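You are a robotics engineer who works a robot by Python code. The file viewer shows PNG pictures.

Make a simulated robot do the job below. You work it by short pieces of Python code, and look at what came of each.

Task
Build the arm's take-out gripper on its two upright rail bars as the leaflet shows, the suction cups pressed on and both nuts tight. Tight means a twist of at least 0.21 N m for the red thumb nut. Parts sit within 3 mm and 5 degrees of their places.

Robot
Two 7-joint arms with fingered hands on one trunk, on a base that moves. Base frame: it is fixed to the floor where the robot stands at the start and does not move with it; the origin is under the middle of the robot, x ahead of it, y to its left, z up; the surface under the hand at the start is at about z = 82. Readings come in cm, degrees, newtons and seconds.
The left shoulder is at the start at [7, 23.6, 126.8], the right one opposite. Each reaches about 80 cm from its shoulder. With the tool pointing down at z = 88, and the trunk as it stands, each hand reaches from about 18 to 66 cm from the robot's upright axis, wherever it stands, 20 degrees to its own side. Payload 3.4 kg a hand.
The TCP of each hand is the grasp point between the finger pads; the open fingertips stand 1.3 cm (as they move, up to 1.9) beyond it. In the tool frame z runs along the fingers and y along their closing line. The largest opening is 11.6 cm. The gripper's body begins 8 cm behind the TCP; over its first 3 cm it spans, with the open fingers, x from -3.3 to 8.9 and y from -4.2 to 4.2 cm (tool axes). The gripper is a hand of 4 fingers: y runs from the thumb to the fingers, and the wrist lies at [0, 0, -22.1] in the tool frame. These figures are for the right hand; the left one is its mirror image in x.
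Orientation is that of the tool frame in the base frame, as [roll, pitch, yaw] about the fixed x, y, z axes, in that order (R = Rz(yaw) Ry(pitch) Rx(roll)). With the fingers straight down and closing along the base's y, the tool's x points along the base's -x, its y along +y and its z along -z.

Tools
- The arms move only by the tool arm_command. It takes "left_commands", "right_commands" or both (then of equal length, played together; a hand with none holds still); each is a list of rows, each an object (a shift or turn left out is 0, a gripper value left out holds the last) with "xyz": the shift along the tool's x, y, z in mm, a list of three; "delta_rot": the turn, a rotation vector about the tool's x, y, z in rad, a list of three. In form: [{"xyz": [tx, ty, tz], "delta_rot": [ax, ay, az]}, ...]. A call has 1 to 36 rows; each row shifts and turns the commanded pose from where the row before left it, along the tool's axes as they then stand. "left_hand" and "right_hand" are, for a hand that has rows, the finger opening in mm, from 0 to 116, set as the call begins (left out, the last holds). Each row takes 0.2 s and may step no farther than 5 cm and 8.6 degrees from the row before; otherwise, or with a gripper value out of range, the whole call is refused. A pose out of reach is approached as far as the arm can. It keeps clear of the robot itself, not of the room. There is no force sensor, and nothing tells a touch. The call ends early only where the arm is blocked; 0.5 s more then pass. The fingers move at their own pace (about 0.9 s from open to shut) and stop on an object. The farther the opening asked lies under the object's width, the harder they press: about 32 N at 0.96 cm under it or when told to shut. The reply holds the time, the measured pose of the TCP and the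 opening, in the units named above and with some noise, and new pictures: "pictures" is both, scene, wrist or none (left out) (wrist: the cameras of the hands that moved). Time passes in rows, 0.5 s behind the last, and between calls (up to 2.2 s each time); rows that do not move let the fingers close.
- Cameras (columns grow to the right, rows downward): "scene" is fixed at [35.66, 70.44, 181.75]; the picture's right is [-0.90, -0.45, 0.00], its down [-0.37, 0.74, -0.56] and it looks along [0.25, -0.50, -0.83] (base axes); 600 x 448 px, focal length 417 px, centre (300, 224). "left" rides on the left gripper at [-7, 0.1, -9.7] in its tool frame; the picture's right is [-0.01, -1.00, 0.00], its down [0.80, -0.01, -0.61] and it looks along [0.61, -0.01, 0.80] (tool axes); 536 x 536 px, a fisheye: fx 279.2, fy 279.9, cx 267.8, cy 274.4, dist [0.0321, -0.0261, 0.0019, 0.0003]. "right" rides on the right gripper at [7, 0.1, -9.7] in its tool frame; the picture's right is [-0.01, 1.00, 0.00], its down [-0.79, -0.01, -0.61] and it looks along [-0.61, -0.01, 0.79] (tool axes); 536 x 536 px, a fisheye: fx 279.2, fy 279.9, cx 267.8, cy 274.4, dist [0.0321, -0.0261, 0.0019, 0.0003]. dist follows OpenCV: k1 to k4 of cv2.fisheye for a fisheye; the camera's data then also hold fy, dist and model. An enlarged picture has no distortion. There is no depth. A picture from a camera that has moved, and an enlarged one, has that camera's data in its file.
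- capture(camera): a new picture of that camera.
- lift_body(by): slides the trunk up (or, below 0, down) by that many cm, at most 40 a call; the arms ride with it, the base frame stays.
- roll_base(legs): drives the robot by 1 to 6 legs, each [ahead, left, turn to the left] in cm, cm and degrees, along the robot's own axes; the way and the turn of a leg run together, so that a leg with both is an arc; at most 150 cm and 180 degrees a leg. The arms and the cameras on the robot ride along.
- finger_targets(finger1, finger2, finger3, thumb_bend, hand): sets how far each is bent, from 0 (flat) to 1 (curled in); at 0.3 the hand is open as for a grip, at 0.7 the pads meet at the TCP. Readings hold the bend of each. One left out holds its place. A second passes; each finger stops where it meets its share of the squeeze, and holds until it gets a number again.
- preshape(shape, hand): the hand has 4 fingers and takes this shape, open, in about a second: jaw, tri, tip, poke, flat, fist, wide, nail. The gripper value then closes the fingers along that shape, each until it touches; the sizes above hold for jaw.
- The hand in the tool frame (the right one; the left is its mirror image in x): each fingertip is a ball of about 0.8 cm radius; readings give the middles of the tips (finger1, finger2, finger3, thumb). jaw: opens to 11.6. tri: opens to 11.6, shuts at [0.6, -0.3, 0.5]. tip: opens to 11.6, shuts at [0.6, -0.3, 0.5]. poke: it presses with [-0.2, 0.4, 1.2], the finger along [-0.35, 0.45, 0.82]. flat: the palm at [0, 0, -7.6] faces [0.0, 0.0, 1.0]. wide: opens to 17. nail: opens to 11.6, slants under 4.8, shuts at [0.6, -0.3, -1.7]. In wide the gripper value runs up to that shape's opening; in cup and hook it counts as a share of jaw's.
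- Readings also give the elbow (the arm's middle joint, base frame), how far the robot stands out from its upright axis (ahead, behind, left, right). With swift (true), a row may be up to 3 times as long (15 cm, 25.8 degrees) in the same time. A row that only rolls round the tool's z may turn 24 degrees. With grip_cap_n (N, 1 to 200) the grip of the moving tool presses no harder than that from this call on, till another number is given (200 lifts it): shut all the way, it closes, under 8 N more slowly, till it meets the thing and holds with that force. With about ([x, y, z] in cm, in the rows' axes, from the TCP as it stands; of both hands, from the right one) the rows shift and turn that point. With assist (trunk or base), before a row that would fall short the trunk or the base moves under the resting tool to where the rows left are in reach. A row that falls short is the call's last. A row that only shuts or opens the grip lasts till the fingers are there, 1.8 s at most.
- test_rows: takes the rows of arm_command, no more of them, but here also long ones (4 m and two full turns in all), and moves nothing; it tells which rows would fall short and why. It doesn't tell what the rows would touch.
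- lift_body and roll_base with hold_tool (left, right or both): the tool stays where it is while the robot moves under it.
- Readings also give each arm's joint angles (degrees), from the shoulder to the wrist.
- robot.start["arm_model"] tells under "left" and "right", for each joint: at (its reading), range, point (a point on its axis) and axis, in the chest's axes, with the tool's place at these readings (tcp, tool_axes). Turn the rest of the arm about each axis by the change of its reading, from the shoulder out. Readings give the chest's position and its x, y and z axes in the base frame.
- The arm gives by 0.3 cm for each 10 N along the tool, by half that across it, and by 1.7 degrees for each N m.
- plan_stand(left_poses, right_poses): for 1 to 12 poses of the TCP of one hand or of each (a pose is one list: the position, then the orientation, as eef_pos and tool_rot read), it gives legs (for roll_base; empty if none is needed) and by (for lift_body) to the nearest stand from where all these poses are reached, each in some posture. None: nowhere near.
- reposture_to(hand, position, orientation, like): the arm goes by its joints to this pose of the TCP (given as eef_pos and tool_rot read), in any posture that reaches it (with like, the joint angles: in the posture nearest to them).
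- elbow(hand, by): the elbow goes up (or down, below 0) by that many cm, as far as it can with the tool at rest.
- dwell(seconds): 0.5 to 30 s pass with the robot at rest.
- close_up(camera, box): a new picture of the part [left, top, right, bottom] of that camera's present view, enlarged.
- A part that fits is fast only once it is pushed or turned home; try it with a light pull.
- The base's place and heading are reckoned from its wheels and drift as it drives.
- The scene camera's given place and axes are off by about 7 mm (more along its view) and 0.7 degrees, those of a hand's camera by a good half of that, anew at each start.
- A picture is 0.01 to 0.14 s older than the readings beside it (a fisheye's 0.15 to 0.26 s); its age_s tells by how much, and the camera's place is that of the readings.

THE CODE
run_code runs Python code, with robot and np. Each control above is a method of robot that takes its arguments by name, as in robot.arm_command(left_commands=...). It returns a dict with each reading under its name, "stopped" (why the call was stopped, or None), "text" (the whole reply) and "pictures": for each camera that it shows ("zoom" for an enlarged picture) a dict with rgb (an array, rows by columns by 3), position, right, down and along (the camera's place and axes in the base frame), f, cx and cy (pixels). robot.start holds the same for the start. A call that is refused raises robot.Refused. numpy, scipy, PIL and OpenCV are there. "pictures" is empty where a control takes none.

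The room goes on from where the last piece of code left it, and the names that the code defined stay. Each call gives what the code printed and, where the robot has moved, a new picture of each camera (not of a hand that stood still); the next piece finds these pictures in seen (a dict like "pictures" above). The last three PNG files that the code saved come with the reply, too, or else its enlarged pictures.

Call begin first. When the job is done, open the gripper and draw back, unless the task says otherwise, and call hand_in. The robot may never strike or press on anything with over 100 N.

Request:
begin()

```text
The code runs in /workdir/runs/start0.
time_s: 0.0
left_eef_pos: [36.02, 19.88, 118.55]
left_tool_rot: [180.0, -0.1, -180.0]
left_grip_width: 11.62
left_shape: jaw
left_bend: [0.3, 0.3, 0.3, 0.3]
left_fingertips: [[-1.89, 6.58, 0.51], [1.92, 6.59, 0.41], [1.91, -6.6, 0.46], [-1.88, -6.58, 0.43]]
left_joint angles: [86.1, 55.5, -57.5, 124.3, -74.4, 115.2, -18.3]
left_elbow: [24.52, 44.83, 127.22]
right_eef_pos: [39.33, -12.03, 122.52]
right_tool_rot: [-180.0, -0.2, -179.9]
right_grip_width: 11.59
right_shape: jaw
right_bend: [0.3, 0.3, 0.3, 0.3]
right_fingertips: [[1.88, 6.66, 0.47], [-1.93, 6.55, 0.48], [-1.87, -6.6, 0.51], [1.92, -6.57, 0.54]]
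right_joint angles: [97.4, 36.8, -65.3, 108.7, 106.1, -115.2, -13.2]
right_elbow: [29.93, -37.8, 131.03]
trunk travel left (down, up): [-77.5, 16.5]
robot x, y, heading: [-0.26, -0.01, -0.1]
stands out: [45.6, 26.3, 52.0, 44.9]
chest position: [0.41, 0.04, 126.84]
chest axes: [[1.0, 0.0, -0.0026], [0.0, 1.0, -0.0003], [0.0026, 0.0003, 1.0]]
at 0 s; pictures: scene, right, left
```

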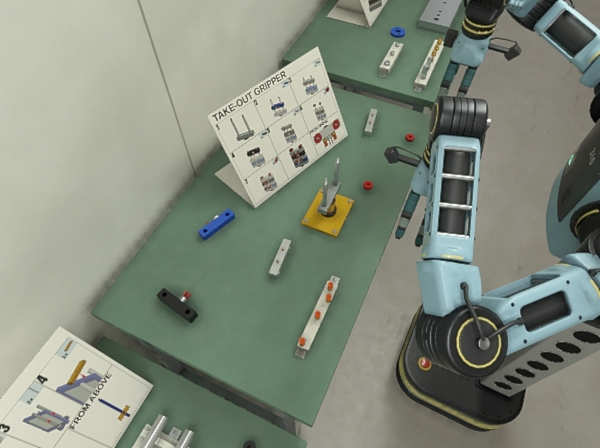

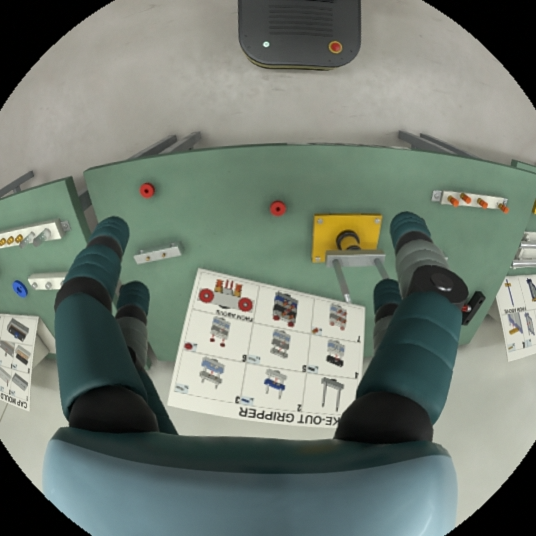

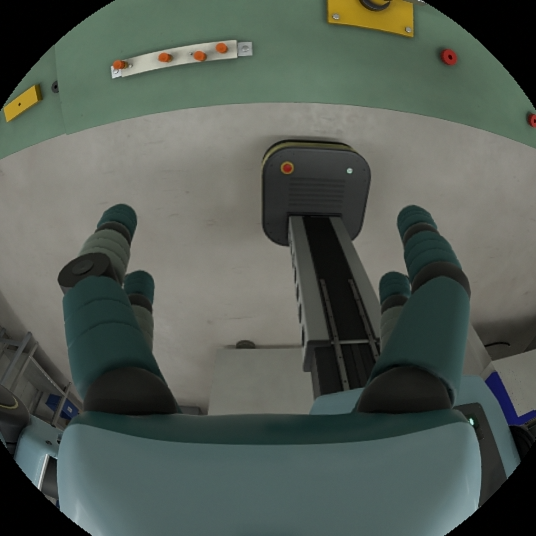

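```python
import numpy as np, cv2
from PIL import Image
print(robot.start.keys())
for k,v in robot.start['pictures'].items():
    print(k,{a:b for a,b in v.items() if a!='rgb'})
print(robot.start['arm_model'])
def save(im,name):
    Image.fromarray(im).save(name)
r=robot.close_up(camera='scene',box=[200,40,360,210])
print(r['text'])
save(r['pictures']['zoom']['rgb'],'a.png')
r=robot.close_up(camera='right',box=[160,255,375,440])
save(np.ascontiguousarray(r['pictures']['zoom']['rgb'][::-1,::-1]),'b.png')
print({a:b for a,b in r['pictures']['zoom'].items() if a!='rgb'}, r['pictures']['zoom']['rgb'].shape)
```

```text
dict_keys(['stopped', 'text', 'time_s', 'left_eef_pos', 'left_tool_rot', 'left_grip_width', 'left_shape', 'left_bend', 'left_fingertips', 'left_joint angles', 'left_elbow', 'right_eef_pos', 'right_tool_rot', 'right_grip_width', 'right_shape', 'right_bend', 'right_fingertips', 'right_joint angles', 'right_elbow', 'trunk travel left (down, up)', 'robot x, y, heading', 'stands out', 'chest position', 'chest axes', 'pictures', 'arm_model'])
scene {'position': array([ 35.66,  70.44, 181.75]), 'right': array([-0.8955, -0.4451,  0.    ]), 'down': array([-0.3685,  0.7415, -0.5607]), 'along': array([ 0.2495, -0.5021, -0.828 ]), 'f': 416.7, 'cx': 300.0, 'cy': 224.0, 'age_s': 0.042}
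right {'position': array([ 32.34, -12.22, 132.15]), 'right': array([7.9e-03, 1.0e+00, 1.0e-04]), 'down': array([ 0.7955, -0.0064,  0.6058]), 'along': array([ 0.6058, -0.0048, -0.7955]), 'f': 279.2, 'cx': 267.8, 'cy': 274.4, 'fy': 279.9, 'dist': array([ 0.0321, -0.0261,  0.0019,  0.0003]), 'model': 'fisheye', 'age_s': 0.204}
left {'position': array([ 43.07,  20.01, 128.26]), 'right': array([ 0.0105, -1.    ,  0.    ]), 'down': array([-0.7934, -0.0083,  0.6085]), 'along': array([-0.6085, -0.0063, -0.7935]), 'f': 279.2, 'cx': 267.8, 'cy': 274.4, 'fy': 279.9, 'dist': array([ 0.0321, -0.0261,  0.0019,  0.0003]), 'model': 'fisheye', 'age_s': 0.22}
{'left': {'at': [86.08, 55.51, -57.47, 124.34, -74.44, 115.16, -18.3], 'range': [[-66.0, 170.0], [-23.0, 147.0], [-147.0, 147.0], [2.0, 144.0], [-164.0, 164.0], [-115.0, 115.0], [-172.0, 172.0]], 'point': [[6.67, 16.88, 0.03], [6.67, 23.57, 0.03], [11.31, 30.33, -0.27], [24.22, 44.74, 0.43], [29.48, 37.57, 5.27], [35.32, 19.84, 14.07], [35.34, 19.84, 8.57]], 'axis': [[0.0, -1.0, -0.0003], [0.0658, -0.0003, 0.9978], [-0.5651, -0.8242, 0.037], [0.3868, -0.3042, -0.8705], [-0.2829, 0.8593, -0.426], [0.9493, 0.3144, 0.0038], [-0.0039, -0.0002, 1.0]], 'slides': [False, False, False, False, False, False, False], 'tcp': [35.41, 19.84, -8.08], 'tool_axes': [[-1.0, -0.0004, -0.0039], [-0.0004, 1.0, 0.0002], [0.0039, 0.0002, -1.0]]}, 'right': {'at': [97.42, 36.81, -65.32, 108.66, 106.13, -115.18, -13.23], 'range': [[-66.0, 170.0], [-23.0, 147.0], [-147.0, 147.0], [2.0, 144.0], [-164.0, 164.0], [-115.0, 115.0], [-172.0, 172.0]], 'point': [[6.67, -16.96, 0.02], [6.67, -23.65, 0.02], [13.18, -28.57, 0.88], [29.77, -37.95, 4.29], [34.36, -30.36, 9.17], [38.6, -12.18, 17.97], [38.62, -12.18, 12.47]], 'axis': [[0.0, -1.0, -0.0003], [0.1317, 0.0003,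 -0.9913], [0.7937, -0.5992, 0.1053], [-0.3677, -0.3346, 0.8677], [0.2053, 0.8808, 0.4266], [0.9734, -0.2289, 0.0041], [0.0043, 0.0003, -1.0]], 'slides': [False, False, False, False, False, False, False], 'tcp': [38.69, -12.18, -4.17], 'tool_axes': [[-1.0, 0.0, -0.0043], [0.0, 1.0, 0.0003], [0.0043, 0.0003, -1.0]]}}
2.64 times; it has an f, cx and cy of its own
{'position': array([ 32.34, -12.22, 132.15]), 'right': array([7.9e-03, 1.0e+00, 1.0e-04]), 'down': array([ 0.7955, -0.0064,  0.6058]), 'along': array([ 0.6058, -0.0048, -0.7955]), 'f': 584.2, 'cx': 268.7, 'cy': 83.1, 'age_s': 0.204} (536, 536, 3)
at 0 s; pictures: a.png, b.png
```

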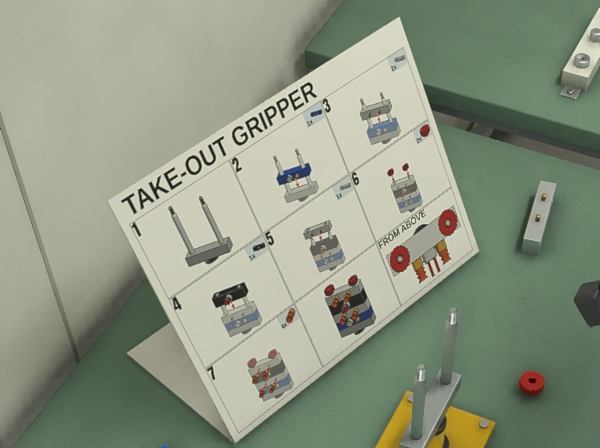

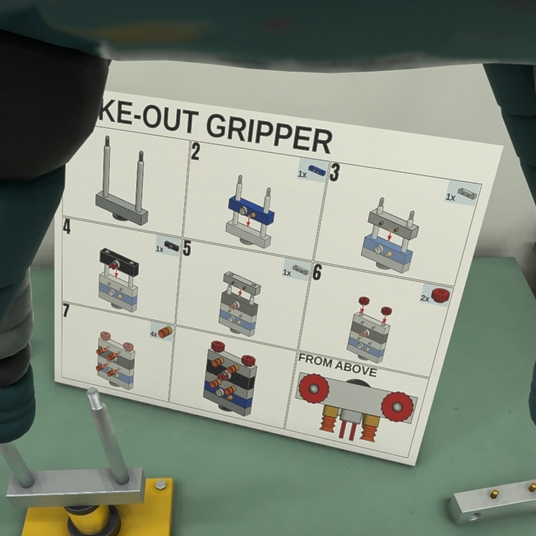

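```python
def zoom(cam,box,rot=False):
    r=robot.close_up(camera=cam,box=[int(b) for b in box])
    z=r['pictures']['zoom']
    im=z['rgb']
    if rot: im=np.ascontiguousarray(im[::-1,::-1])
    return im,z
ims=[]
for b in [[245,355,305,415],[180,345,240,405],[305,325,365,385],[250,315,310,375],[185,305,245,365],[305,290,365,350],[255,280,315,340],[190,265,260,335]]:
    im,z=zoom('right',b,True); ims.append(im)
save(np.vstack([np.hstack(ims[0:2]),np.hstack(ims[2:4])]),'a.png')
save(np.vstack([np.hstack(ims[4:6]),np.hstack(ims[6:8])]),'b.png')
```

```text
at 0 s; pictures: a.png, b.png
```

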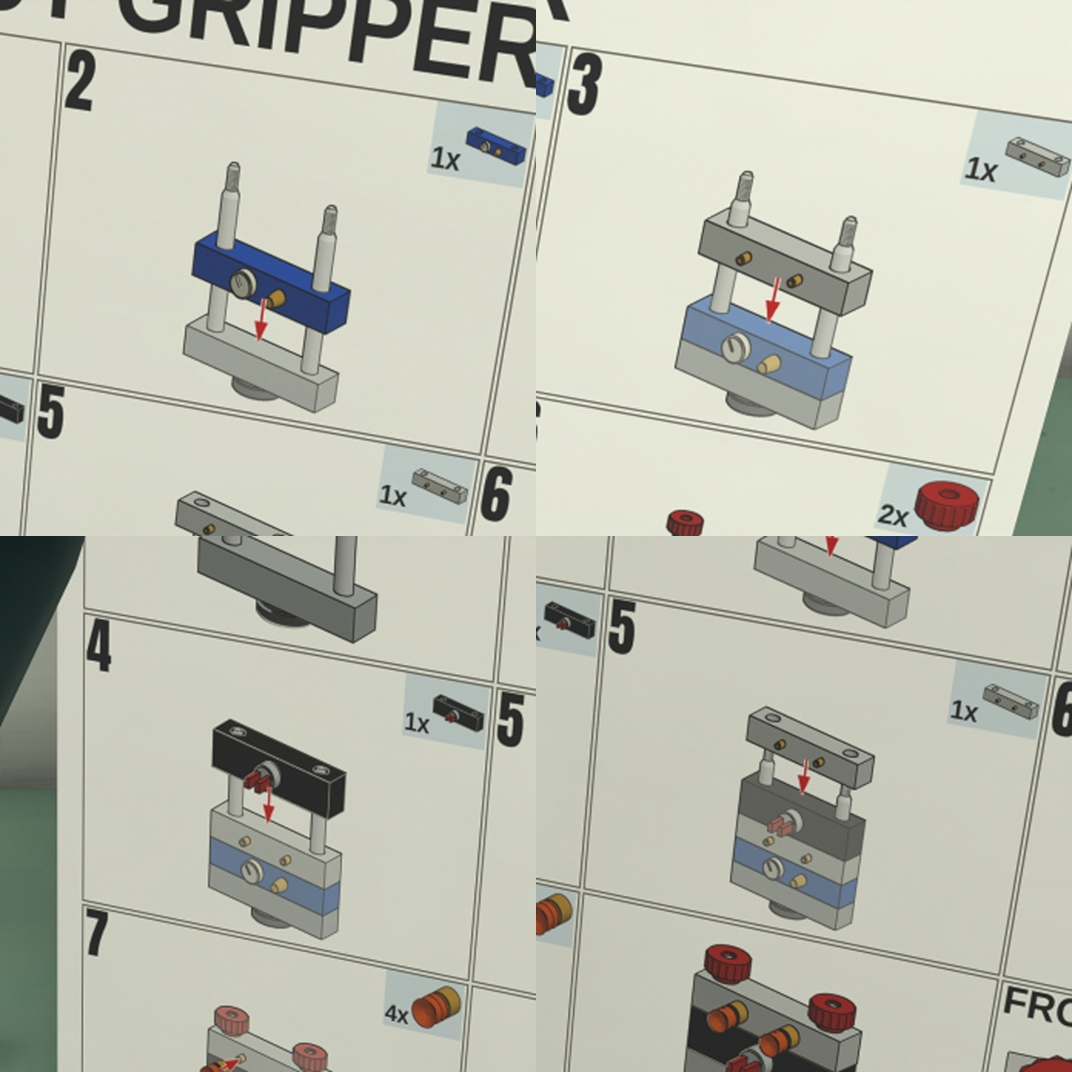

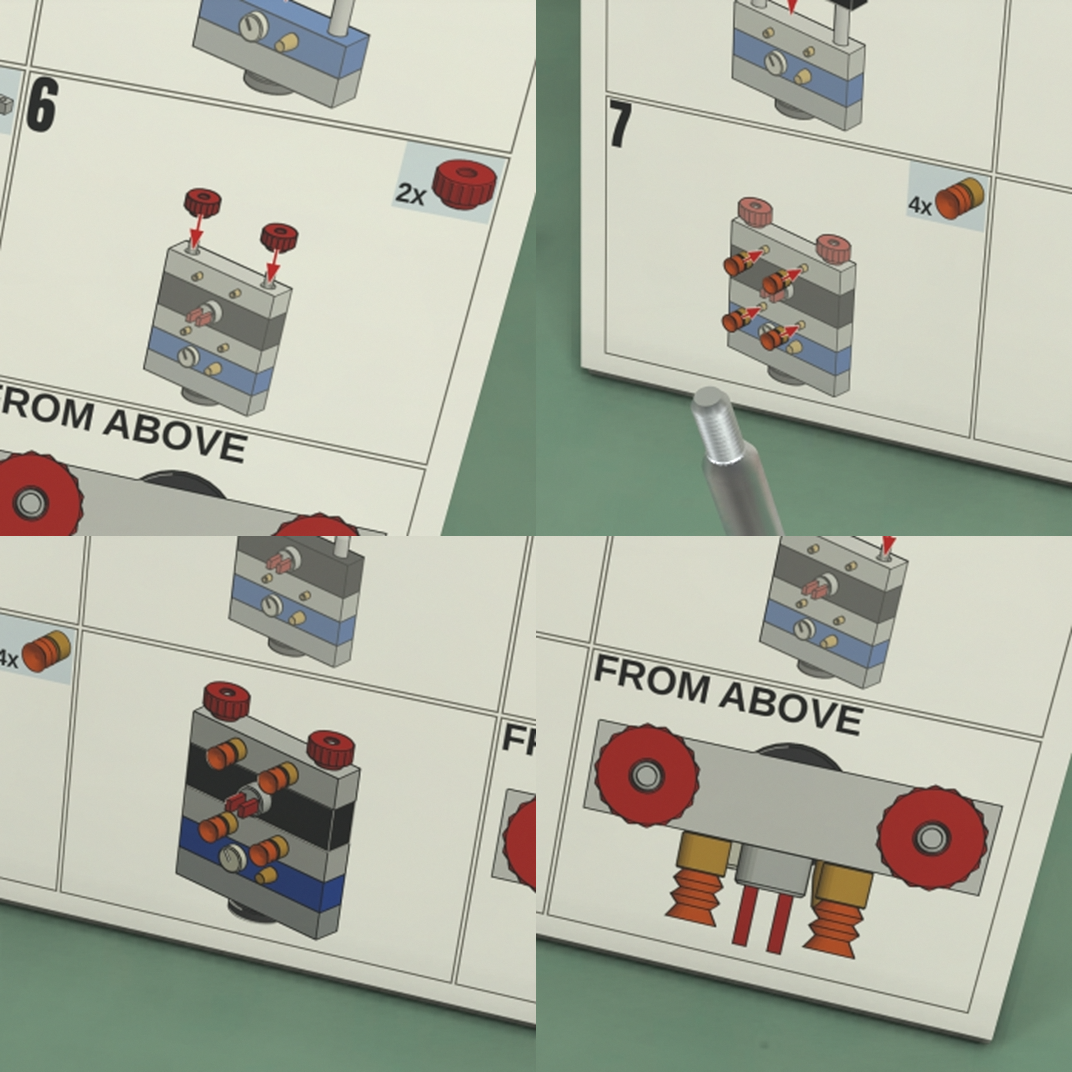

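```python
ims=[]
for b in [[290,150,400,240],[180,190,260,250],[140,275,220,335],[240,228,320,288],[270,268,390,364],[350,95,430,155]]:
    im,z=zoom('scene',b); ims.append(im); print(im.shape)
save(np.vstack([np.hstack(ims[0:2]),np.hstack(ims[2:4]),np.hstack(ims[4:6])]),'a.png')
ims=[]
for c,b in [('right',[300,205,400,305]),('right',[120,175,220,275]),('right',[420,150,520,250]),('left',[105,0,255,150])]:
    im,z=zoom(c,b); ims.append(im); print(im.shape)
save(np.vstack([np.hstack(ims[0:2]),np.hstack(ims[2:4])]),'b.png')
```

```text
(448, 600, 3)
(448, 600, 3)
(448, 600, 3)
(448, 600, 3)
(448, 600, 3)
(448, 600, 3)
(536, 536, 3)
(536, 536, 3)
(536, 536, 3)
(536, 536, 3)
at 0 s; pictures: a.png, b.png
```

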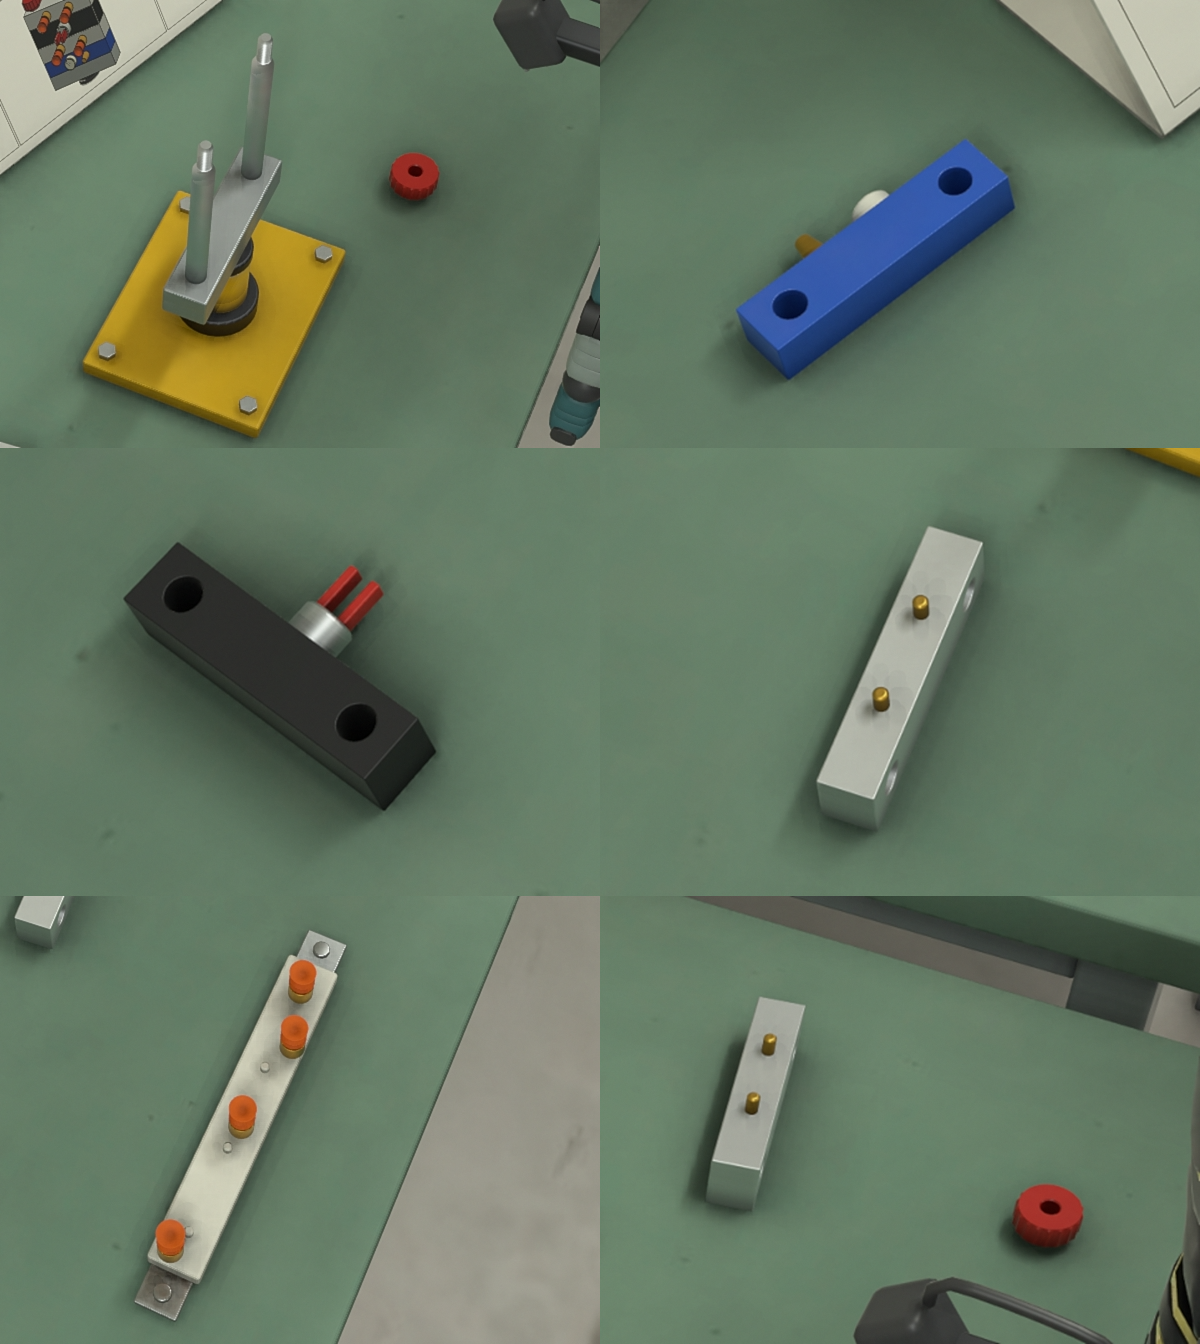

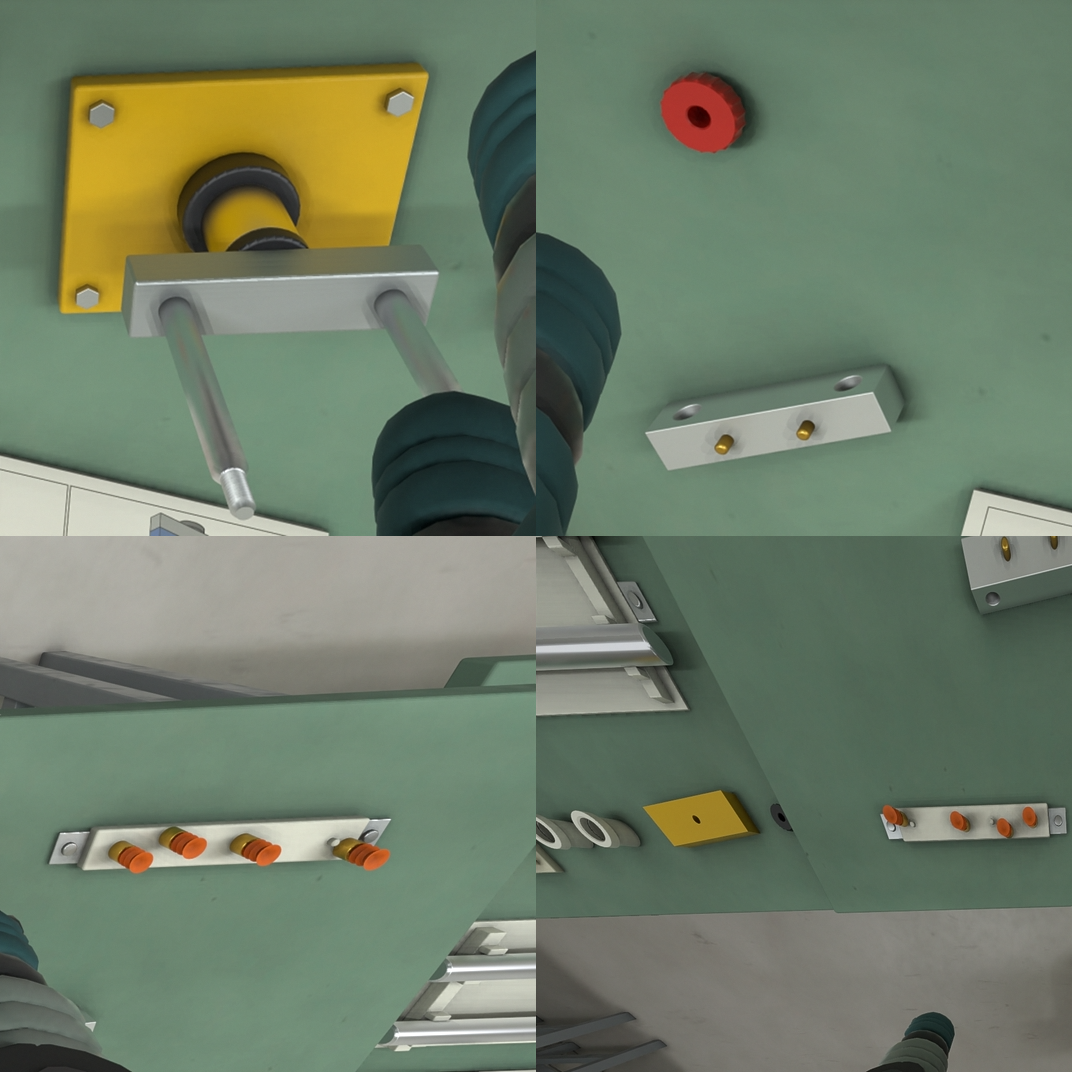

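```python
from scipy.spatial.transform import Rotation as Rot
np.set_printoptions(precision=3,suppress=True,linewidth=160)
def ray(p,u,v):
    if p.get('model')=='fisheye':
        K=np.array([[p['f'],0,p['cx']],[0,p['fy'],p['cy']],[0,0,1]])
        xd=(u-p['cx'])/p['f']; yd=(v-p['cy'])/p['fy']; td=np.hypot(xd,yd); th=td; k=p['dist']
        for i in range(20):
            th=td/(1+k[0]*th**2+k[1]*th**4+k[2]*th**6+k[3]*th**8)
        s=np.sin(th)/max(td,1e-9); d=np.array([xd*s,yd*s,np.cos(th)])
    else:
        d=np.array([(u-p['cx'])/p['f'],(v-p['cy'])/p['f'],1.])
    w=d[0]*np.array(p['right'])+d[1]*np.array(p['down'])+d[2]*np.array(p['along'])
    return np.array(p['position'],float),w/np.linalg.norm(w)
def proj(p,X):
    X=np.array(X,float)-p['position']; c=np.array([X@p['right'],X@p['down'],X@p['along']])
    if p.get('model')=='fisheye':
        r=np.hypot(c[0],c[1]); th=np.arctan2(r,c[2]); k=p['dist']
        td=th*(1+k[0]*th**2+k[1]*th**4+k[2]*th**6+k[3]*th**8)
        return np.array([p['cx']+p['f']*td*c[0]/max(r,1e-9),p['cy']+p['fy']*td*c[1]/max(r,1e-9)])
    return np.array([p['cx']+p['f']*c[0]/c[2],p['cy']+p['f']*c[1]/c[2]])
def onz(p,u,v,z):
    o,d=ray(p,u,v); return o+d*(z-o[2])/d[2]
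def tri(rays):
    A=np.zeros((3,3));b=np.zeros(3)
    for o,d in rays:
        M=np.eye(3)-np.outer(d,d);A+=M;b+=M@o
    X=np.linalg.solve(A,b)
    return X,[round(float(np.linalg.norm(np.cross(X-o,d))),3) for o,d in rays]
S=robot.start['pictures']
Z={}
for n,c,b in [('s0','scene',[290,150,400,240]),('s1','scene',[180,190,260,250]),('s2','scene',[140,275,220,335]),('s3','scene',[240,228,320,288]),('s4','scene',[270,268,390,364]),('s5','scene',[350,95,430,155]),('r0','right',[300,205,400,305]),('r1','right',[120,175,220,275]),('r2','right',[420,150,520,250])]:
    Z[n]=zoom(c,b)[1]
print('rail R top',tri([ray(Z['s0'],265,38),ray(Z['r0'],243,511)]))
print('rail R base',tri([ray(Z['s0'],252,172),ray(Z['r0'],177,308)]))
print('rail L base',tri([ray(Z['s0'],196,276),ray(Z['r0'],391,303)]))
print('bolt',tri([ray(Z['s0'],323,253),ray(Z['r0'],102,114)]))
print('bolt',tri([ray(Z['s0'],248,404),ray(Z['r0'],401,103)]))
print('nut2',tri([ray(Z['s5'],450,311),ray(Z['r1'],163,116)]))
print('nut1',tri([ray(Z['s0'],415,170),ray(S['right'],278,209)]))
print('pin',tri([ray(Z['s5'],169,143),ray(Z['r1'],185,448)]))
print('pin',tri([ray(Z['s5'],152,202),ray(Z['r1'],268,433)]))
for a,b in [((302,76),(139,325)),((294,131),(193,311)),((242,211),(267,318)),((170,336),(375,322))]:
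    print('cup',tri([ray(Z['s4'],*a),ray(Z['r2'],*b)]))
print('blue',onz(Z['s1'],355,180,85),onz(Z['s1'],190,303,85))
print('black',onz(Z['s2'],183,146,85),onz(Z['s2'],356,274,85))
print('grey',onz(Z['s3'],321,153,85.5),onz(Z['s3'],281,245,85.5))
for uv in [(208,118),(318,46),(349,137),(255,208),(213,174)]:
    print('leaf',uv,onz(S['scene'],*uv,82))
print('leaf top',tri([ray(S['scene'],318,46),ray(S['right'],168,405)]))
print('table',[onz(S['scene'],*uv,82) for uv in [(92,312),(313,425),(432,115),(283,67)]])
```

```text
rail R top (array([ 60.033,  -0.375, 102.721]), [0.142, 0.142])
rail R base (array([59.923, -0.271, 92.065]), [0.151, 0.151])
rail L base (array([59.802,  7.581, 91.926]), [0.2, 0.2])
bolt (array([55.748, -2.325, 84.667]), [0.19, 0.19])
bolt (array([55.429,  9.306, 84.577]), [0.176, 0.176])
nut2 (array([ 48.061, -34.398,  85.836]), [0.253, 0.253])
nut1 (array([ 53.147, -10.469,  84.853]), [0.178, 0.178])
pin (array([ 62.178, -36.982,  87.562]), [0.097, 0.097])
pin (array([ 61.532, -33.253,  87.399]), [0.097, 0.097])
cup (array([49.497, 25.495, 86.188]), [0.087, 0.087])
cup (array([48.542, 28.654, 86.25 ]), [0.073, 0.073])
cup (array([49.086, 33.958, 86.274]), [0.046, 0.046])
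cup (array([49.467, 41.533, 86.29 ]), [0.0, 0.0])
blue [84.865 17.933 85.   ] [87.367 25.441 85.   ]
black [85.837 46.156 85.   ] [77.971 47.337 85.   ]
grey [65.259 21.233 85.5  ] [64.767 25.195 85.5  ]
leaf (208, 118) [114.391 -15.787  82.   ]
leaf (318, 46) [ 98.075 -71.615  82.   ]
leaf (349, 137) [ 66.687 -29.074  82.   ]
leaf (255, 208) [80.231 10.76  82.   ]
leaf (213, 174) [98.69   5.121 82.   ]
leaf top (array([ 80.536, -31.679, 109.755]), [0.241, 0.241])
table [array([100.867,  57.441,  82.   ]), array([39.639, 56.064, 82.   ]), array([ 44.769, -52.109,  82.   ]), array([104.377, -53.016,  82.   ])]
at 0 s; pictures: 028_zoom.png, 029_zoom.png, 030_zoom.png
```

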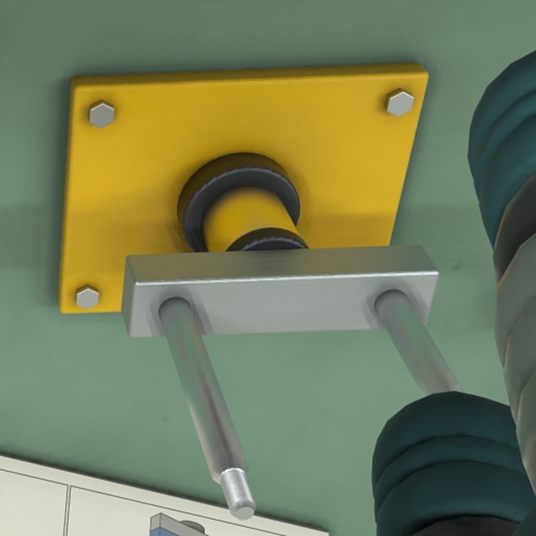

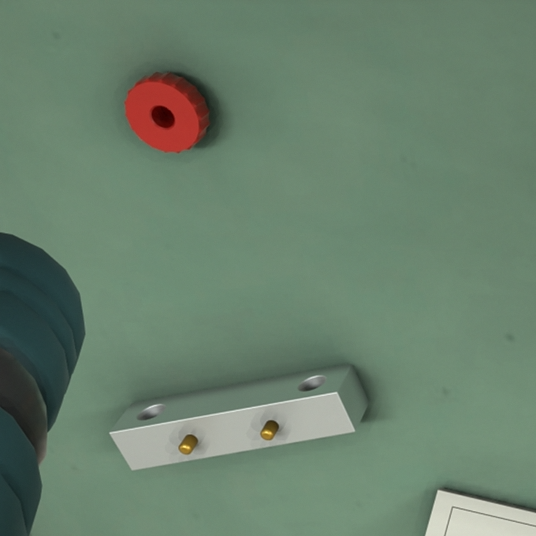

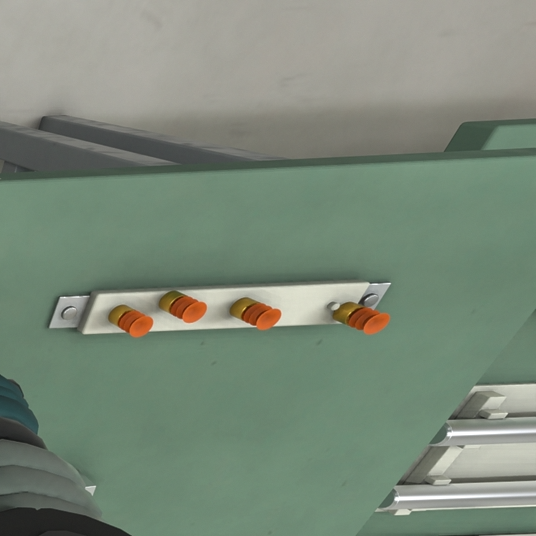

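```python
import time
t=time.time()
for i in range(4):
    r=robot.capture(camera='right'); p=r['pictures']['right']
    print(r.keys() if i==0 else '', p['position'],p['along'],r.get('right_eef_pos'),r.get('right_tool_rot'))
print(time.time()-t)
t=time.time()
for i in range(5):
    r=robot.dwell(seconds=0.5)
    print(r['time_s'],r['right_eef_pos'],r['right_tool_rot'],r['left_eef_pos'],r['left_tool_rot'],r['robot x, y, heading'])
print(time.time()-t)
print(r['text'])
print(robot.test_rows(right_commands=[{'xyz':[-50,0,100]}])['text'])
```

```text
dict_keys(['stopped', 'text', 'taken', 'pictures']) [ 32.34 -12.22 132.15] [ 0.606 -0.005 -0.795] None None
 [ 32.34 -12.22 132.15] [ 0.606 -0.005 -0.795] None None
 [ 32.34 -12.22 132.15] [ 0.606 -0.005 -0.795] None None
 [ 32.34 -12.22 132.15] [ 0.606 -0.005 -0.795] None None
6.067278146743774
0.5 [39.38, -12.04, 122.47] [-180.0, -0.2, -179.9] [36.06, 19.87, 118.59] [-179.9, -0.1, -180.0] [-0.26, -0.01, -0.1]
1.0 [39.37, -12.03, 122.47] [-180.0, -0.2, -179.9] [36.06, 19.87, 118.6] [180.0, -0.1, -180.0] [-0.26, -0.01, -0.1]
1.5 [39.37, -12.03, 122.47] [-180.0, -0.2, -179.9] [36.06, 19.88, 118.59] [180.0, -0.1, -180.0] [-0.26, -0.01, -0.1]
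2.0 [39.37, -12.03, 122.47] [-180.0, -0.2, -179.9] [36.06, 19.88, 118.59] [180.0, -0.1, -180.0] [-0.26, -0.01, -0.1]
2.5 [39.37, -12.03, 122.47] [-180.0, -0.2, -179.9] [36.06, 19.88, 118.59] [180.0, -0.1, -180.0] [-0.26, -0.01, -0.1]
2.683795690536499
time_s: 2.5
left_eef_pos: [36.06, 19.88, 118.59]
left_tool_rot: [180.0, -0.1, -180.0]
left_grip_width: 11.62
left_shape: jaw
left_bend: [0.3, 0.3, 0.3, 0.3]
left_fingertips: [[-1.89, 6.58, 0.51], [1.92, 6.59, 0.41], [1.91, -6.6, 0.46], [-1.88, -6.58, 0.43]]
left_joint angles: [86.1, 55.4, -57.5, 124.2, -74.4, 115.2, -18.3]
left_elbow: [24.62, 44.72, 127.0]
right_eef_pos: [39.37, -12.03, 122.47]
right_tool_rot: [-180.0, -0.2, -179.9]
right_grip_width: 11.59
right_shape: jaw
right_bend: [0.3, 0.3, 0.3, 0.3]
right_fingertips: [[1.88, 6.66, 0.47], [-1.93, 6.55, 0.48], [-1.87, -6.6, 0.51], [1.92, -6.57, 0.54]]
right_joint angles: [97.4, 36.8, -65.4, 108.6, 106.1, -115.2, -13.3]
right_elbow: [30.02, -37.89, 130.96]
trunk travel left (down, up): [-77.5, 16.5]
robot x, y, heading: [-0.26, -0.01, -0.1]
stands out: [45.6, 26.3, 51.9, 44.9]
chest position: [0.41, 0.04, 126.84]
chest axes: [[1.0, 0.0, -0.0026], [0.0, 1.0, -0.0003], [0.0026, 0.0003, 1.0]]
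every row is in reach
right fingertips at the last pose, as now bent (base frame): [[42.3, -5.5, 112.0], [46.1, -5.5, 112.0], [46.1, -18.7, 112.0], [42.3, -18.7, 112.0]]
at 3 s; pictures: scene
```

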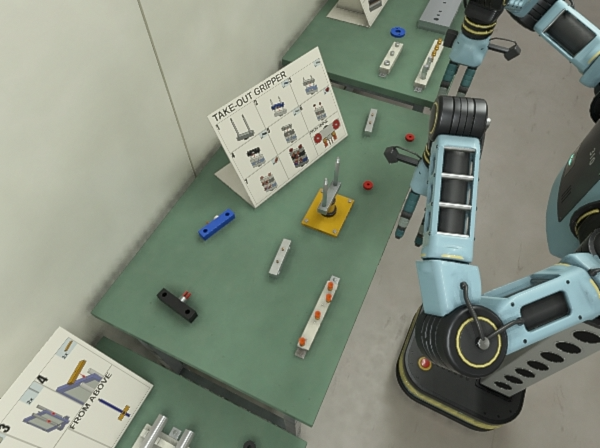

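```python
import pickle
st=dict(r)
def upd(r):
    global st
    if 'left_eef_pos' in r: st={k:v for k,v in r.items() if k!='pictures'}
    if r.get('stopped'): print('STOPPED:',r['stopped'])
    return r
def RM(rpy): return Rot.from_euler('xyz',rpy,degrees=True).as_matrix()
def RPY(R): return Rot.from_matrix(R).as_euler('xyz',degrees=True)
def pose(h): return np.array(st[h+'_eef_pos'],float),RM(st[h+'_tool_rot'])
def rv(v): return Rot.from_rotvec(np.radians(v)).as_matrix()
def Rz(a): return rv([0,0,a])
def Ry(a): return rv([0,a,0])
def Rx(a): return rv([a,0,0])
DOWN=np.diag([-1.,1,-1])
def mkrows(p0,R0,p1,R1,step=3.0,astep=7.5,n=None,rotvec=None):
    w=Rot.from_matrix(R0.T@R1).as_rotvec() if rotvec is None else np.radians(rotvec)
    if n is None: n=int(max(1,np.ceil(np.linalg.norm(p1-p0)/step),np.ceil(np.degrees(np.linalg.norm(w))/astep)))
    rows=[];Rc=R0.copy();dR=Rot.from_rotvec(w/n).as_matrix()
    for i in range(n):
        rows.append({'xyz':[float(x) for x in Rc.T@(p1-p0)/n*10],'delta_rot':[float(x) for x in w/n]});Rc=Rc@dR
    return rows
def send(h,rows,grip=None,**kw):
    r=None
    for i in range(0,len(rows),36):
        a={h+'_commands':rows[i:i+36]}
        if grip is not None: a[h+'_hand']=float(grip)
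        r=upd(robot.arm_command(**a,**kw))
        if r.get('stopped'): break
    return r
def err(h,p,R):
    p0,R0=pose(h); return p-p0, np.degrees(Rot.from_matrix(R@R0.T).as_rotvec())
def show(h):
    print(h,st[h+'_eef_pos'],st[h+'_tool_rot'],'w',st[h+'_grip_width'],'q',st[h+'_joint angles'],'elb',st[h+'_elbow'],'chest',st['chest position'])
def goto(h,p,R=None,grip=None,step=3.0,astep=7.5,fine=0,test=False,quiet=False,rotvec=None,**kw):
    p0,R0=pose(h); p=np.array(p,float); R=R0 if R is None else R
    rows=mkrows(p0,R0,p,R,step,astep,rotvec=rotvec)
    if test:
        print(robot.test_rows(**{h+'_commands':rows[:36]})['text']);return
    r=send(h,rows,grip,**kw)
    for i in range(fine):
        if r.get('stopped'): break
        e,a=err(h,p,R)
        if np.linalg.norm(e)<0.025 and np.linalg.norm(a)<0.15: break
        p0,R0=pose(h); r=send(h,mkrows(p0,R0,p,R))
    e,a=err(h,p,R)
    if not quiet: print('goto',h,'err',e,a,'q',st[h+'_joint angles'],'w',st[h+'_grip_width'])
    return r
AM=robot.start['arm_model']
def fk(h,q,chest=None,full=False):
    m=AM[h]; R=np.eye(3); t=np.zeros(3); pts=[]
    for i in range(7):
        a=np.array(m['axis'][i]);a=a/np.linalg.norm(a);c=np.array(m['point'][i])
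        pts.append(R@c+t)
        Ri=Rot.from_rotvec(a*np.radians(q[i]-m['at'][i])).as_matrix()
        t=R@(c-Ri@c)+t; R=R@Ri
    p=R@np.array(m['tcp'])+t; Rt=R@np.array(m['tool_axes']).T
    if chest is None: chest=(np.array(st['chest position']),np.array(st['chest axes']).T)
    cp,cR=chest
    if full: return cR@p+cp,cR@Rt,[cR@x+cp for x in pts]
    return cR@p+cp,cR@Rt
from scipy.optimize import least_squares
def ik(h,p,R,q0=None,chest=None,margin=3):
    rg=np.array(AM[h]['range'],float); lo=rg[:,0]+margin; hi=rg[:,1]-margin
    q0=np.clip(np.array(st[h+'_joint angles'] if q0 is None else q0,float),lo+.01,hi-.01)
    def f(q):
        a,B=fk(h,q,chest); return np.r_[a-p,np.degrees(Rot.from_matrix(B@R.T).as_rotvec())*0.3,(q-q0)*0.002]
    s=least_squares(f,q0,bounds=(lo,hi)); return s.x,np.linalg.norm(s.fun[:6])
for h in ['left','right']: print(fk(h,st[h+'_joint angles']))
print(robot.plan_stand(left_poses=[[86,21.7,84,180,0,90],[82,46.7,84,180,0,180],[60,3.6,105,180,0,90]])['text'])
save(zoom('scene',[360,100,600,448])[0],'a.png')
```

```text
(array([ 35.82 ,  19.849, 118.674]), array([[-1., -0., -0.],
       [-0.,  1., -0.],
       [ 0., -0., -1.]]))
(array([ 39.113, -12.16 , 122.529]), array([[-1.   , -0.   ,  0.001],
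       [-0.   ,  1.   , -0.001],
       [-0.001, -0.001, -1.   ]]))
legs: [[37.5, 0.0, 0.0]]
by: -10.0
at 3 s; pictures: scene, a.png
```

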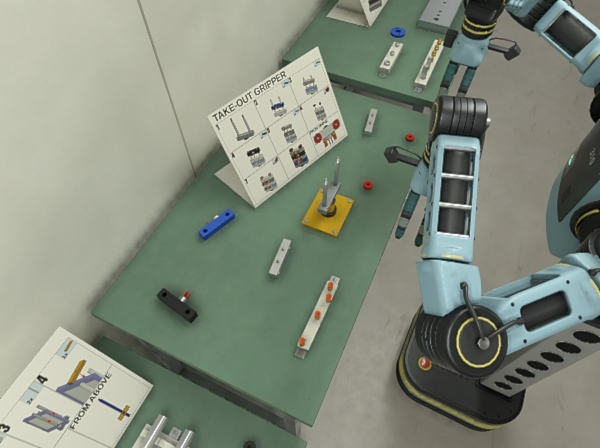

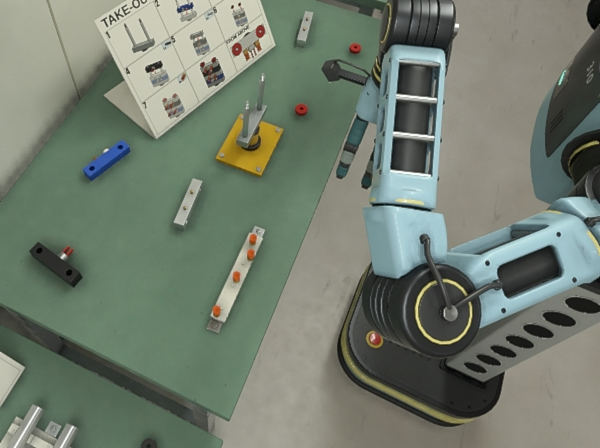

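```python
goto('left',[42,34,116],DOWN,test=True)
goto('right',[48,-3,113],DOWN,test=True)
goto('left',[42,34,116],DOWN)
goto('right',[48,-3,113],DOWN)
show('right');show('left')
```

```text
every row is in reach
left fingertips at the last pose, as now bent (base frame): [[43.7, 40.6, 115.5], [39.9, 40.6, 115.5], [39.9, 27.4, 115.5], [43.7, 27.4, 115.5]]
every row is in reach
right fingertips at the last pose, as now bent (base frame): [[46.0, 3.5, 112.6], [49.8, 3.5, 112.6], [49.8, -9.7, 112.6], [46.0, -9.7, 112.6]]
goto left err [ 0.28 -0.04  0.22] [ 0.1 -0.2 -0. ] q [90.9, 73.8, -70.2, 110.2, -82.2, 109.2, -52.2] w 11.62
goto right err [ 0.2  -0.09 -0.25] [-0.1  0.4  0.1] q [98.8, 19.1, -85.7, 86.2, 97.6, -97.3, -22.1] w 11.59
right [47.8, -2.91, 113.25] [179.9, 0.4, 179.9] w 11.59 q [98.8, 19.1, -85.7, 86.2, 97.6, -97.3, -22.1] elb [33.37, -29.81, 131.16] chest [0.4, 0.15, 126.92]
left [41.77, 34.07, 115.82] [-179.9, -0.1, -180.0] w 11.62 q [90.7, 74.0, -70.4, 110.4, -82.5, 108.8, -52.2] elb [17.02, 49.11, 127.83] chest [0.4, 0.15, 126.92]
at 7 s; pictures: scene, right, left
```

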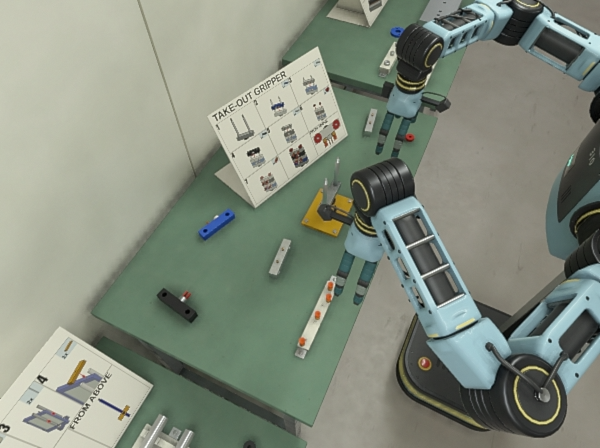

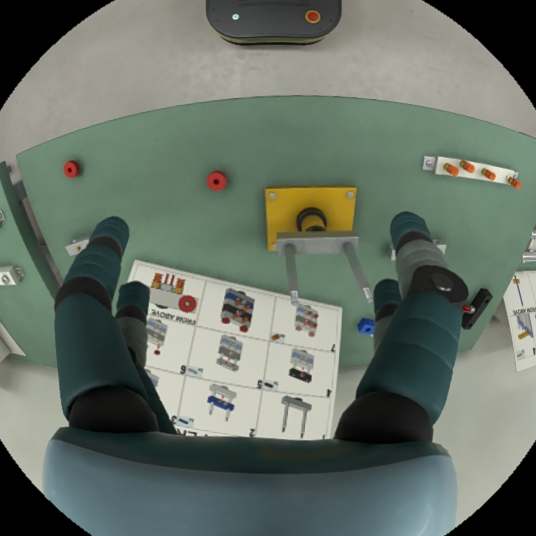

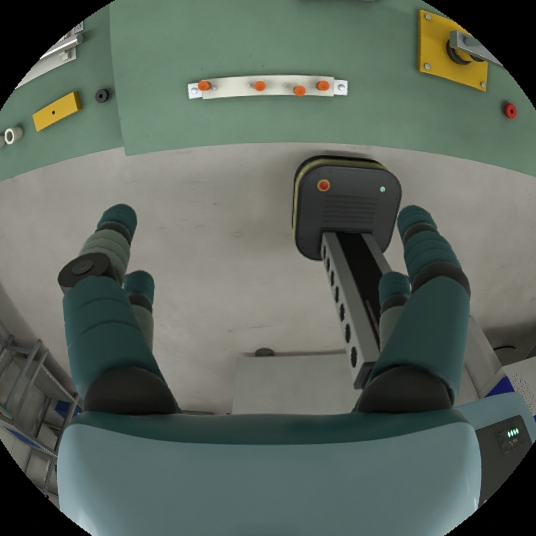

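```python
MOUNT={}
for h in ['left','right']:
    p=S[h]; P=np.array(robot.start[h+'_eef_pos']);R=RM(robot.start[h+'_tool_rot'])
    C=np.array([p['right'],p['down'],p['along']]).T
    MOUNT[h]=(R.T@(p['position']-P),R.T@C); print(MOUNT[h])
def campose(h):
    if h=='scene': return S['scene']
    P,R=pose(h); t,C=MOUNT[h]; C=R@C
    d=dict(S[h]); d.pop('rgb'); d.update(position=P+R@t,right=C[:,0],down=C[:,1],along=C[:,2]); return d
def look(cam,X,half=45):
    c=campose(cam); u,v=proj(c,X); W,H=(600,448) if cam=='scene' else (536,536)
    u=min(max(u,half),W-half); v=min(max(v,half),H-half)
    im,z=zoom(cam,[round(u-half),round(v-half),round(u+half),round(v+half)])
    z=dict(z); z['cam']=cam; z['st']=dict(st); return z
def grid(ims,n=2):
    ims=[i['rgb'] if isinstance(i,dict) else i for i in ims]
    H=max(i.shape[0] for i in ims);W=max(i.shape[1] for i in ims)
    ims=[np.pad(i,((0,H-i.shape[0]),(0,W-i.shape[1]),(0,0))) for i in ims]
    while len(ims)%n: ims.append(np.zeros_like(ims[0]))
    return np.vstack([np.hstack(ims[i:i+n]) for i in range(0,len(ims),n)])
def ori(yaw,pitch=0,roll=0): return Rz(yaw)@Ry(-pitch)@DOWN@Rz(roll)
CAL=[]
def calshot(h):
    upd(robot.dwell(seconds=0.5))
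    z=look(h,[60,3.5,84],65); CAL.append(z); return z
calshot('right')
for p,R in [([54,-8,110],ori(50)),([58,-6,112],ori(90))]:
    goto('right',p,R,test=True)
    goto('right',p,R); calshot('right')
save(grid(CAL),'a.png')
```

```text
(array([-7.033,  0.13 , -9.722]), array([[-0.01 ,  0.794,  0.607],
       [-1.   , -0.008, -0.006],
       [-0.   , -0.607,  0.795]]))
(array([ 7.024, -0.178, -9.606]), array([[-0.01 , -0.793, -0.609],
       [ 1.   , -0.008, -0.006],
       [-0.   , -0.609,  0.793]]))
every row is in reach
right fingertips at the last pose, as now bent (base frame): [[47.9, -5.4, 109.4], [50.4, -2.5, 109.4], [60.4, -11.0, 109.4], [58.0, -13.9, 109.4]]
goto right err [-0.27 -0.02  0.16] [ 0.165 -0.27   0.3  ] q [95.4, 20.2, -88.4, 72.7, 93.8, -95.0, -86.9] w 11.59
every row is in reach
right fingertips at the last pose, as now bent (base frame): [[51.3, -8.1, 111.5], [51.3, -4.3, 111.5], [64.5, -4.2, 111.5], [64.5, -8.0, 111.5]]
goto right err [0.11 0.17 0.  ] [-0.1 -0.  -0.3] q [96.2, 10.1, -85.6, 54.9, 91.9, -97.7, -135.1] w 11.59
at 13 s; pictures: scene, right, a.png
```

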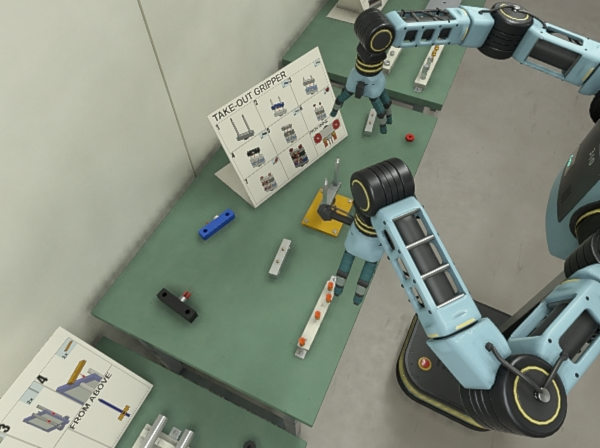

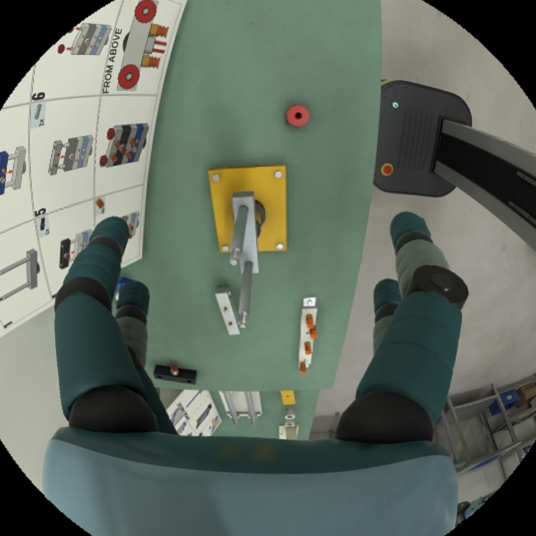

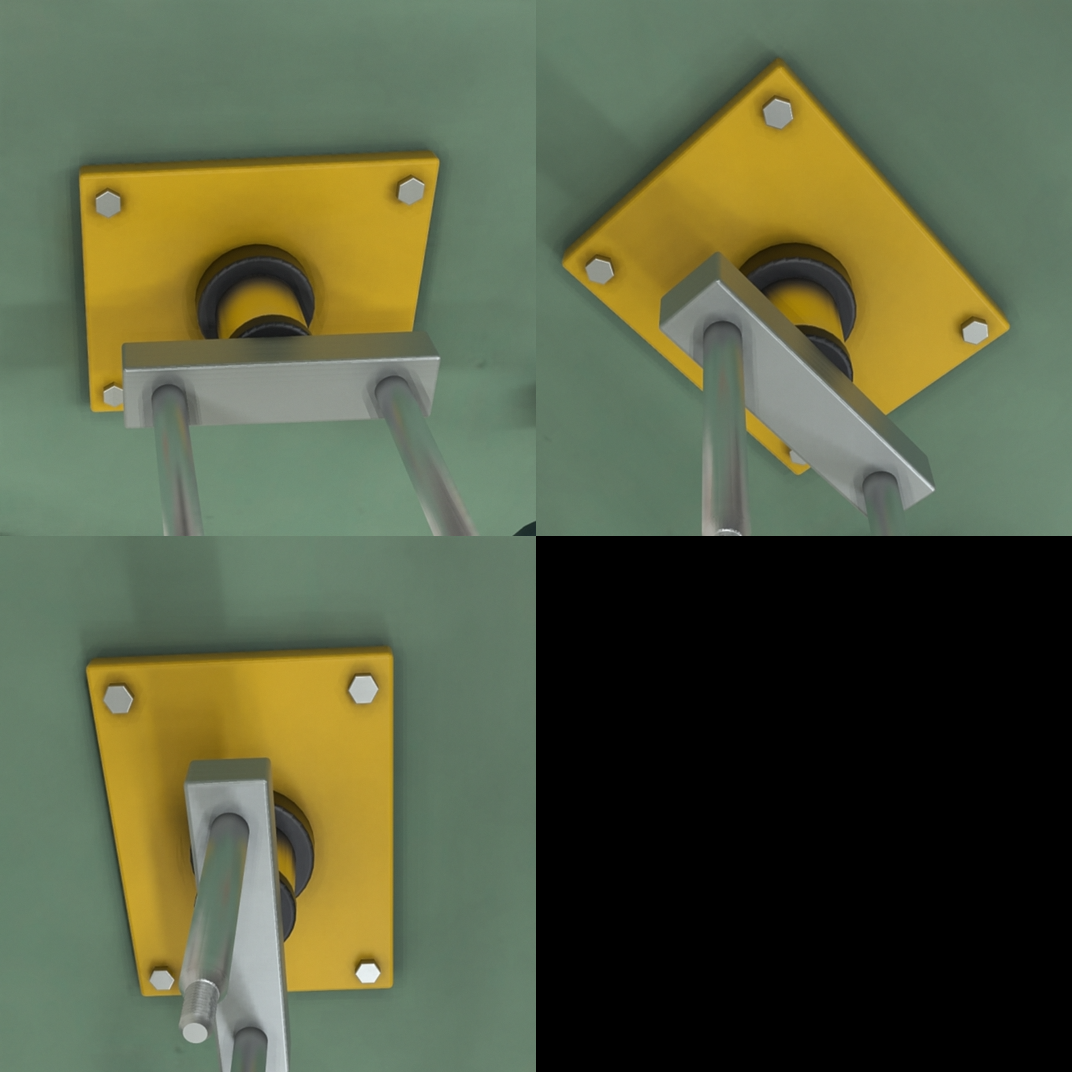

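```python
def mnt(z):
    h=z['cam'];s=z['st'];P=np.array(s[h+'_eef_pos']);R=RM(s[h+'_tool_rot'])
    C=np.array([z['right'],z['down'],z['along']]).T
    return R.T@(z['position']-P),np.degrees(Rot.from_matrix(R.T@C@MOUNT[h][1].T).as_rotvec())
for p,R in [([52,4,112],ori(0)),([50,8,112],ori(-50)),([56,8,112],ori(-95)),([50,0,112],ori(-10,-20)),([50,-4,110],ori(20,15))]:
    goto('right',p,R); calshot('right')
for z in CAL: print(mnt(z),z['f'],z['cx'],z['cy'])
save(grid(CAL[3:],3),'a.png')
```

```text
goto right err [ 0.05 -0.05 -0.04] [-0.1  0.2  0.1] q [97.3, 0.5, -85.9, 60.3, 94.1, -96.8, -29.7] w 11.59
goto right err [0.14 0.21 0.33] [ 0.269 -0.166  0.3  ] q [97.2, -5.4, -87.2, 58.1, 95.0, -95.7, 24.2] w 11.59
goto right err [ 0.13  0.15 -0.1 ] [-0.306 -0.081 -2.7  ] q [97.7, -23.6, -86.4, 16.9, 91.9, -96.5, 43.1] w 11.59
goto right err [ 0.19 -0.01  0.09] [-0.404 -0.133 -0.163] q [92.8, 1.8, -82.5, 49.0, 104.9, -107.5, -29.2] w 11.59
goto right err [-0.16 -0.11 -0.07] [ 0.099  0.569 -0.321] q [92.1, 28.2, -85.2, 100.7, 80.3, -86.0, -37.7] w 11.59
(array([ 6.949, -0.153, -9.837]), array([-0.021,  0.172,  0.051])) 1036.4 86.3 498.4
(array([ 7.101, -0.205, -9.853]), array([0.139, 0.218, 0.115])) 1071.8 169.2 441.4
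(array([ 7.053,  0.025, -9.772]), array([-0.077,  0.008,  0.016])) 1044.8 322.1 541.1
(array([ 7.043, -0.317, -9.552]), array([0.008, 0.082, 0.076])) 1030.0 275.4 581.5
(array([ 6.746, -0.007, -9.805]), array([ 0.104,  0.427, -0.152])) 1025.4 111.6 537.2
(array([ 6.692, -0.115, -9.765]), array([ 0.075,  0.228, -0.039])) 939.0 133.3 659.0
(array([ 6.937,  0.028, -9.727]), array([ 0.059,  0.043, -0.014])) 1086.9 111.6 256.5
(array([ 7.167, -0.197, -9.836]), array([ 0.003,  0.137, -0.099])) 943.7 148.9 659.6
at 27 s; pictures: scene, right, a.png
```

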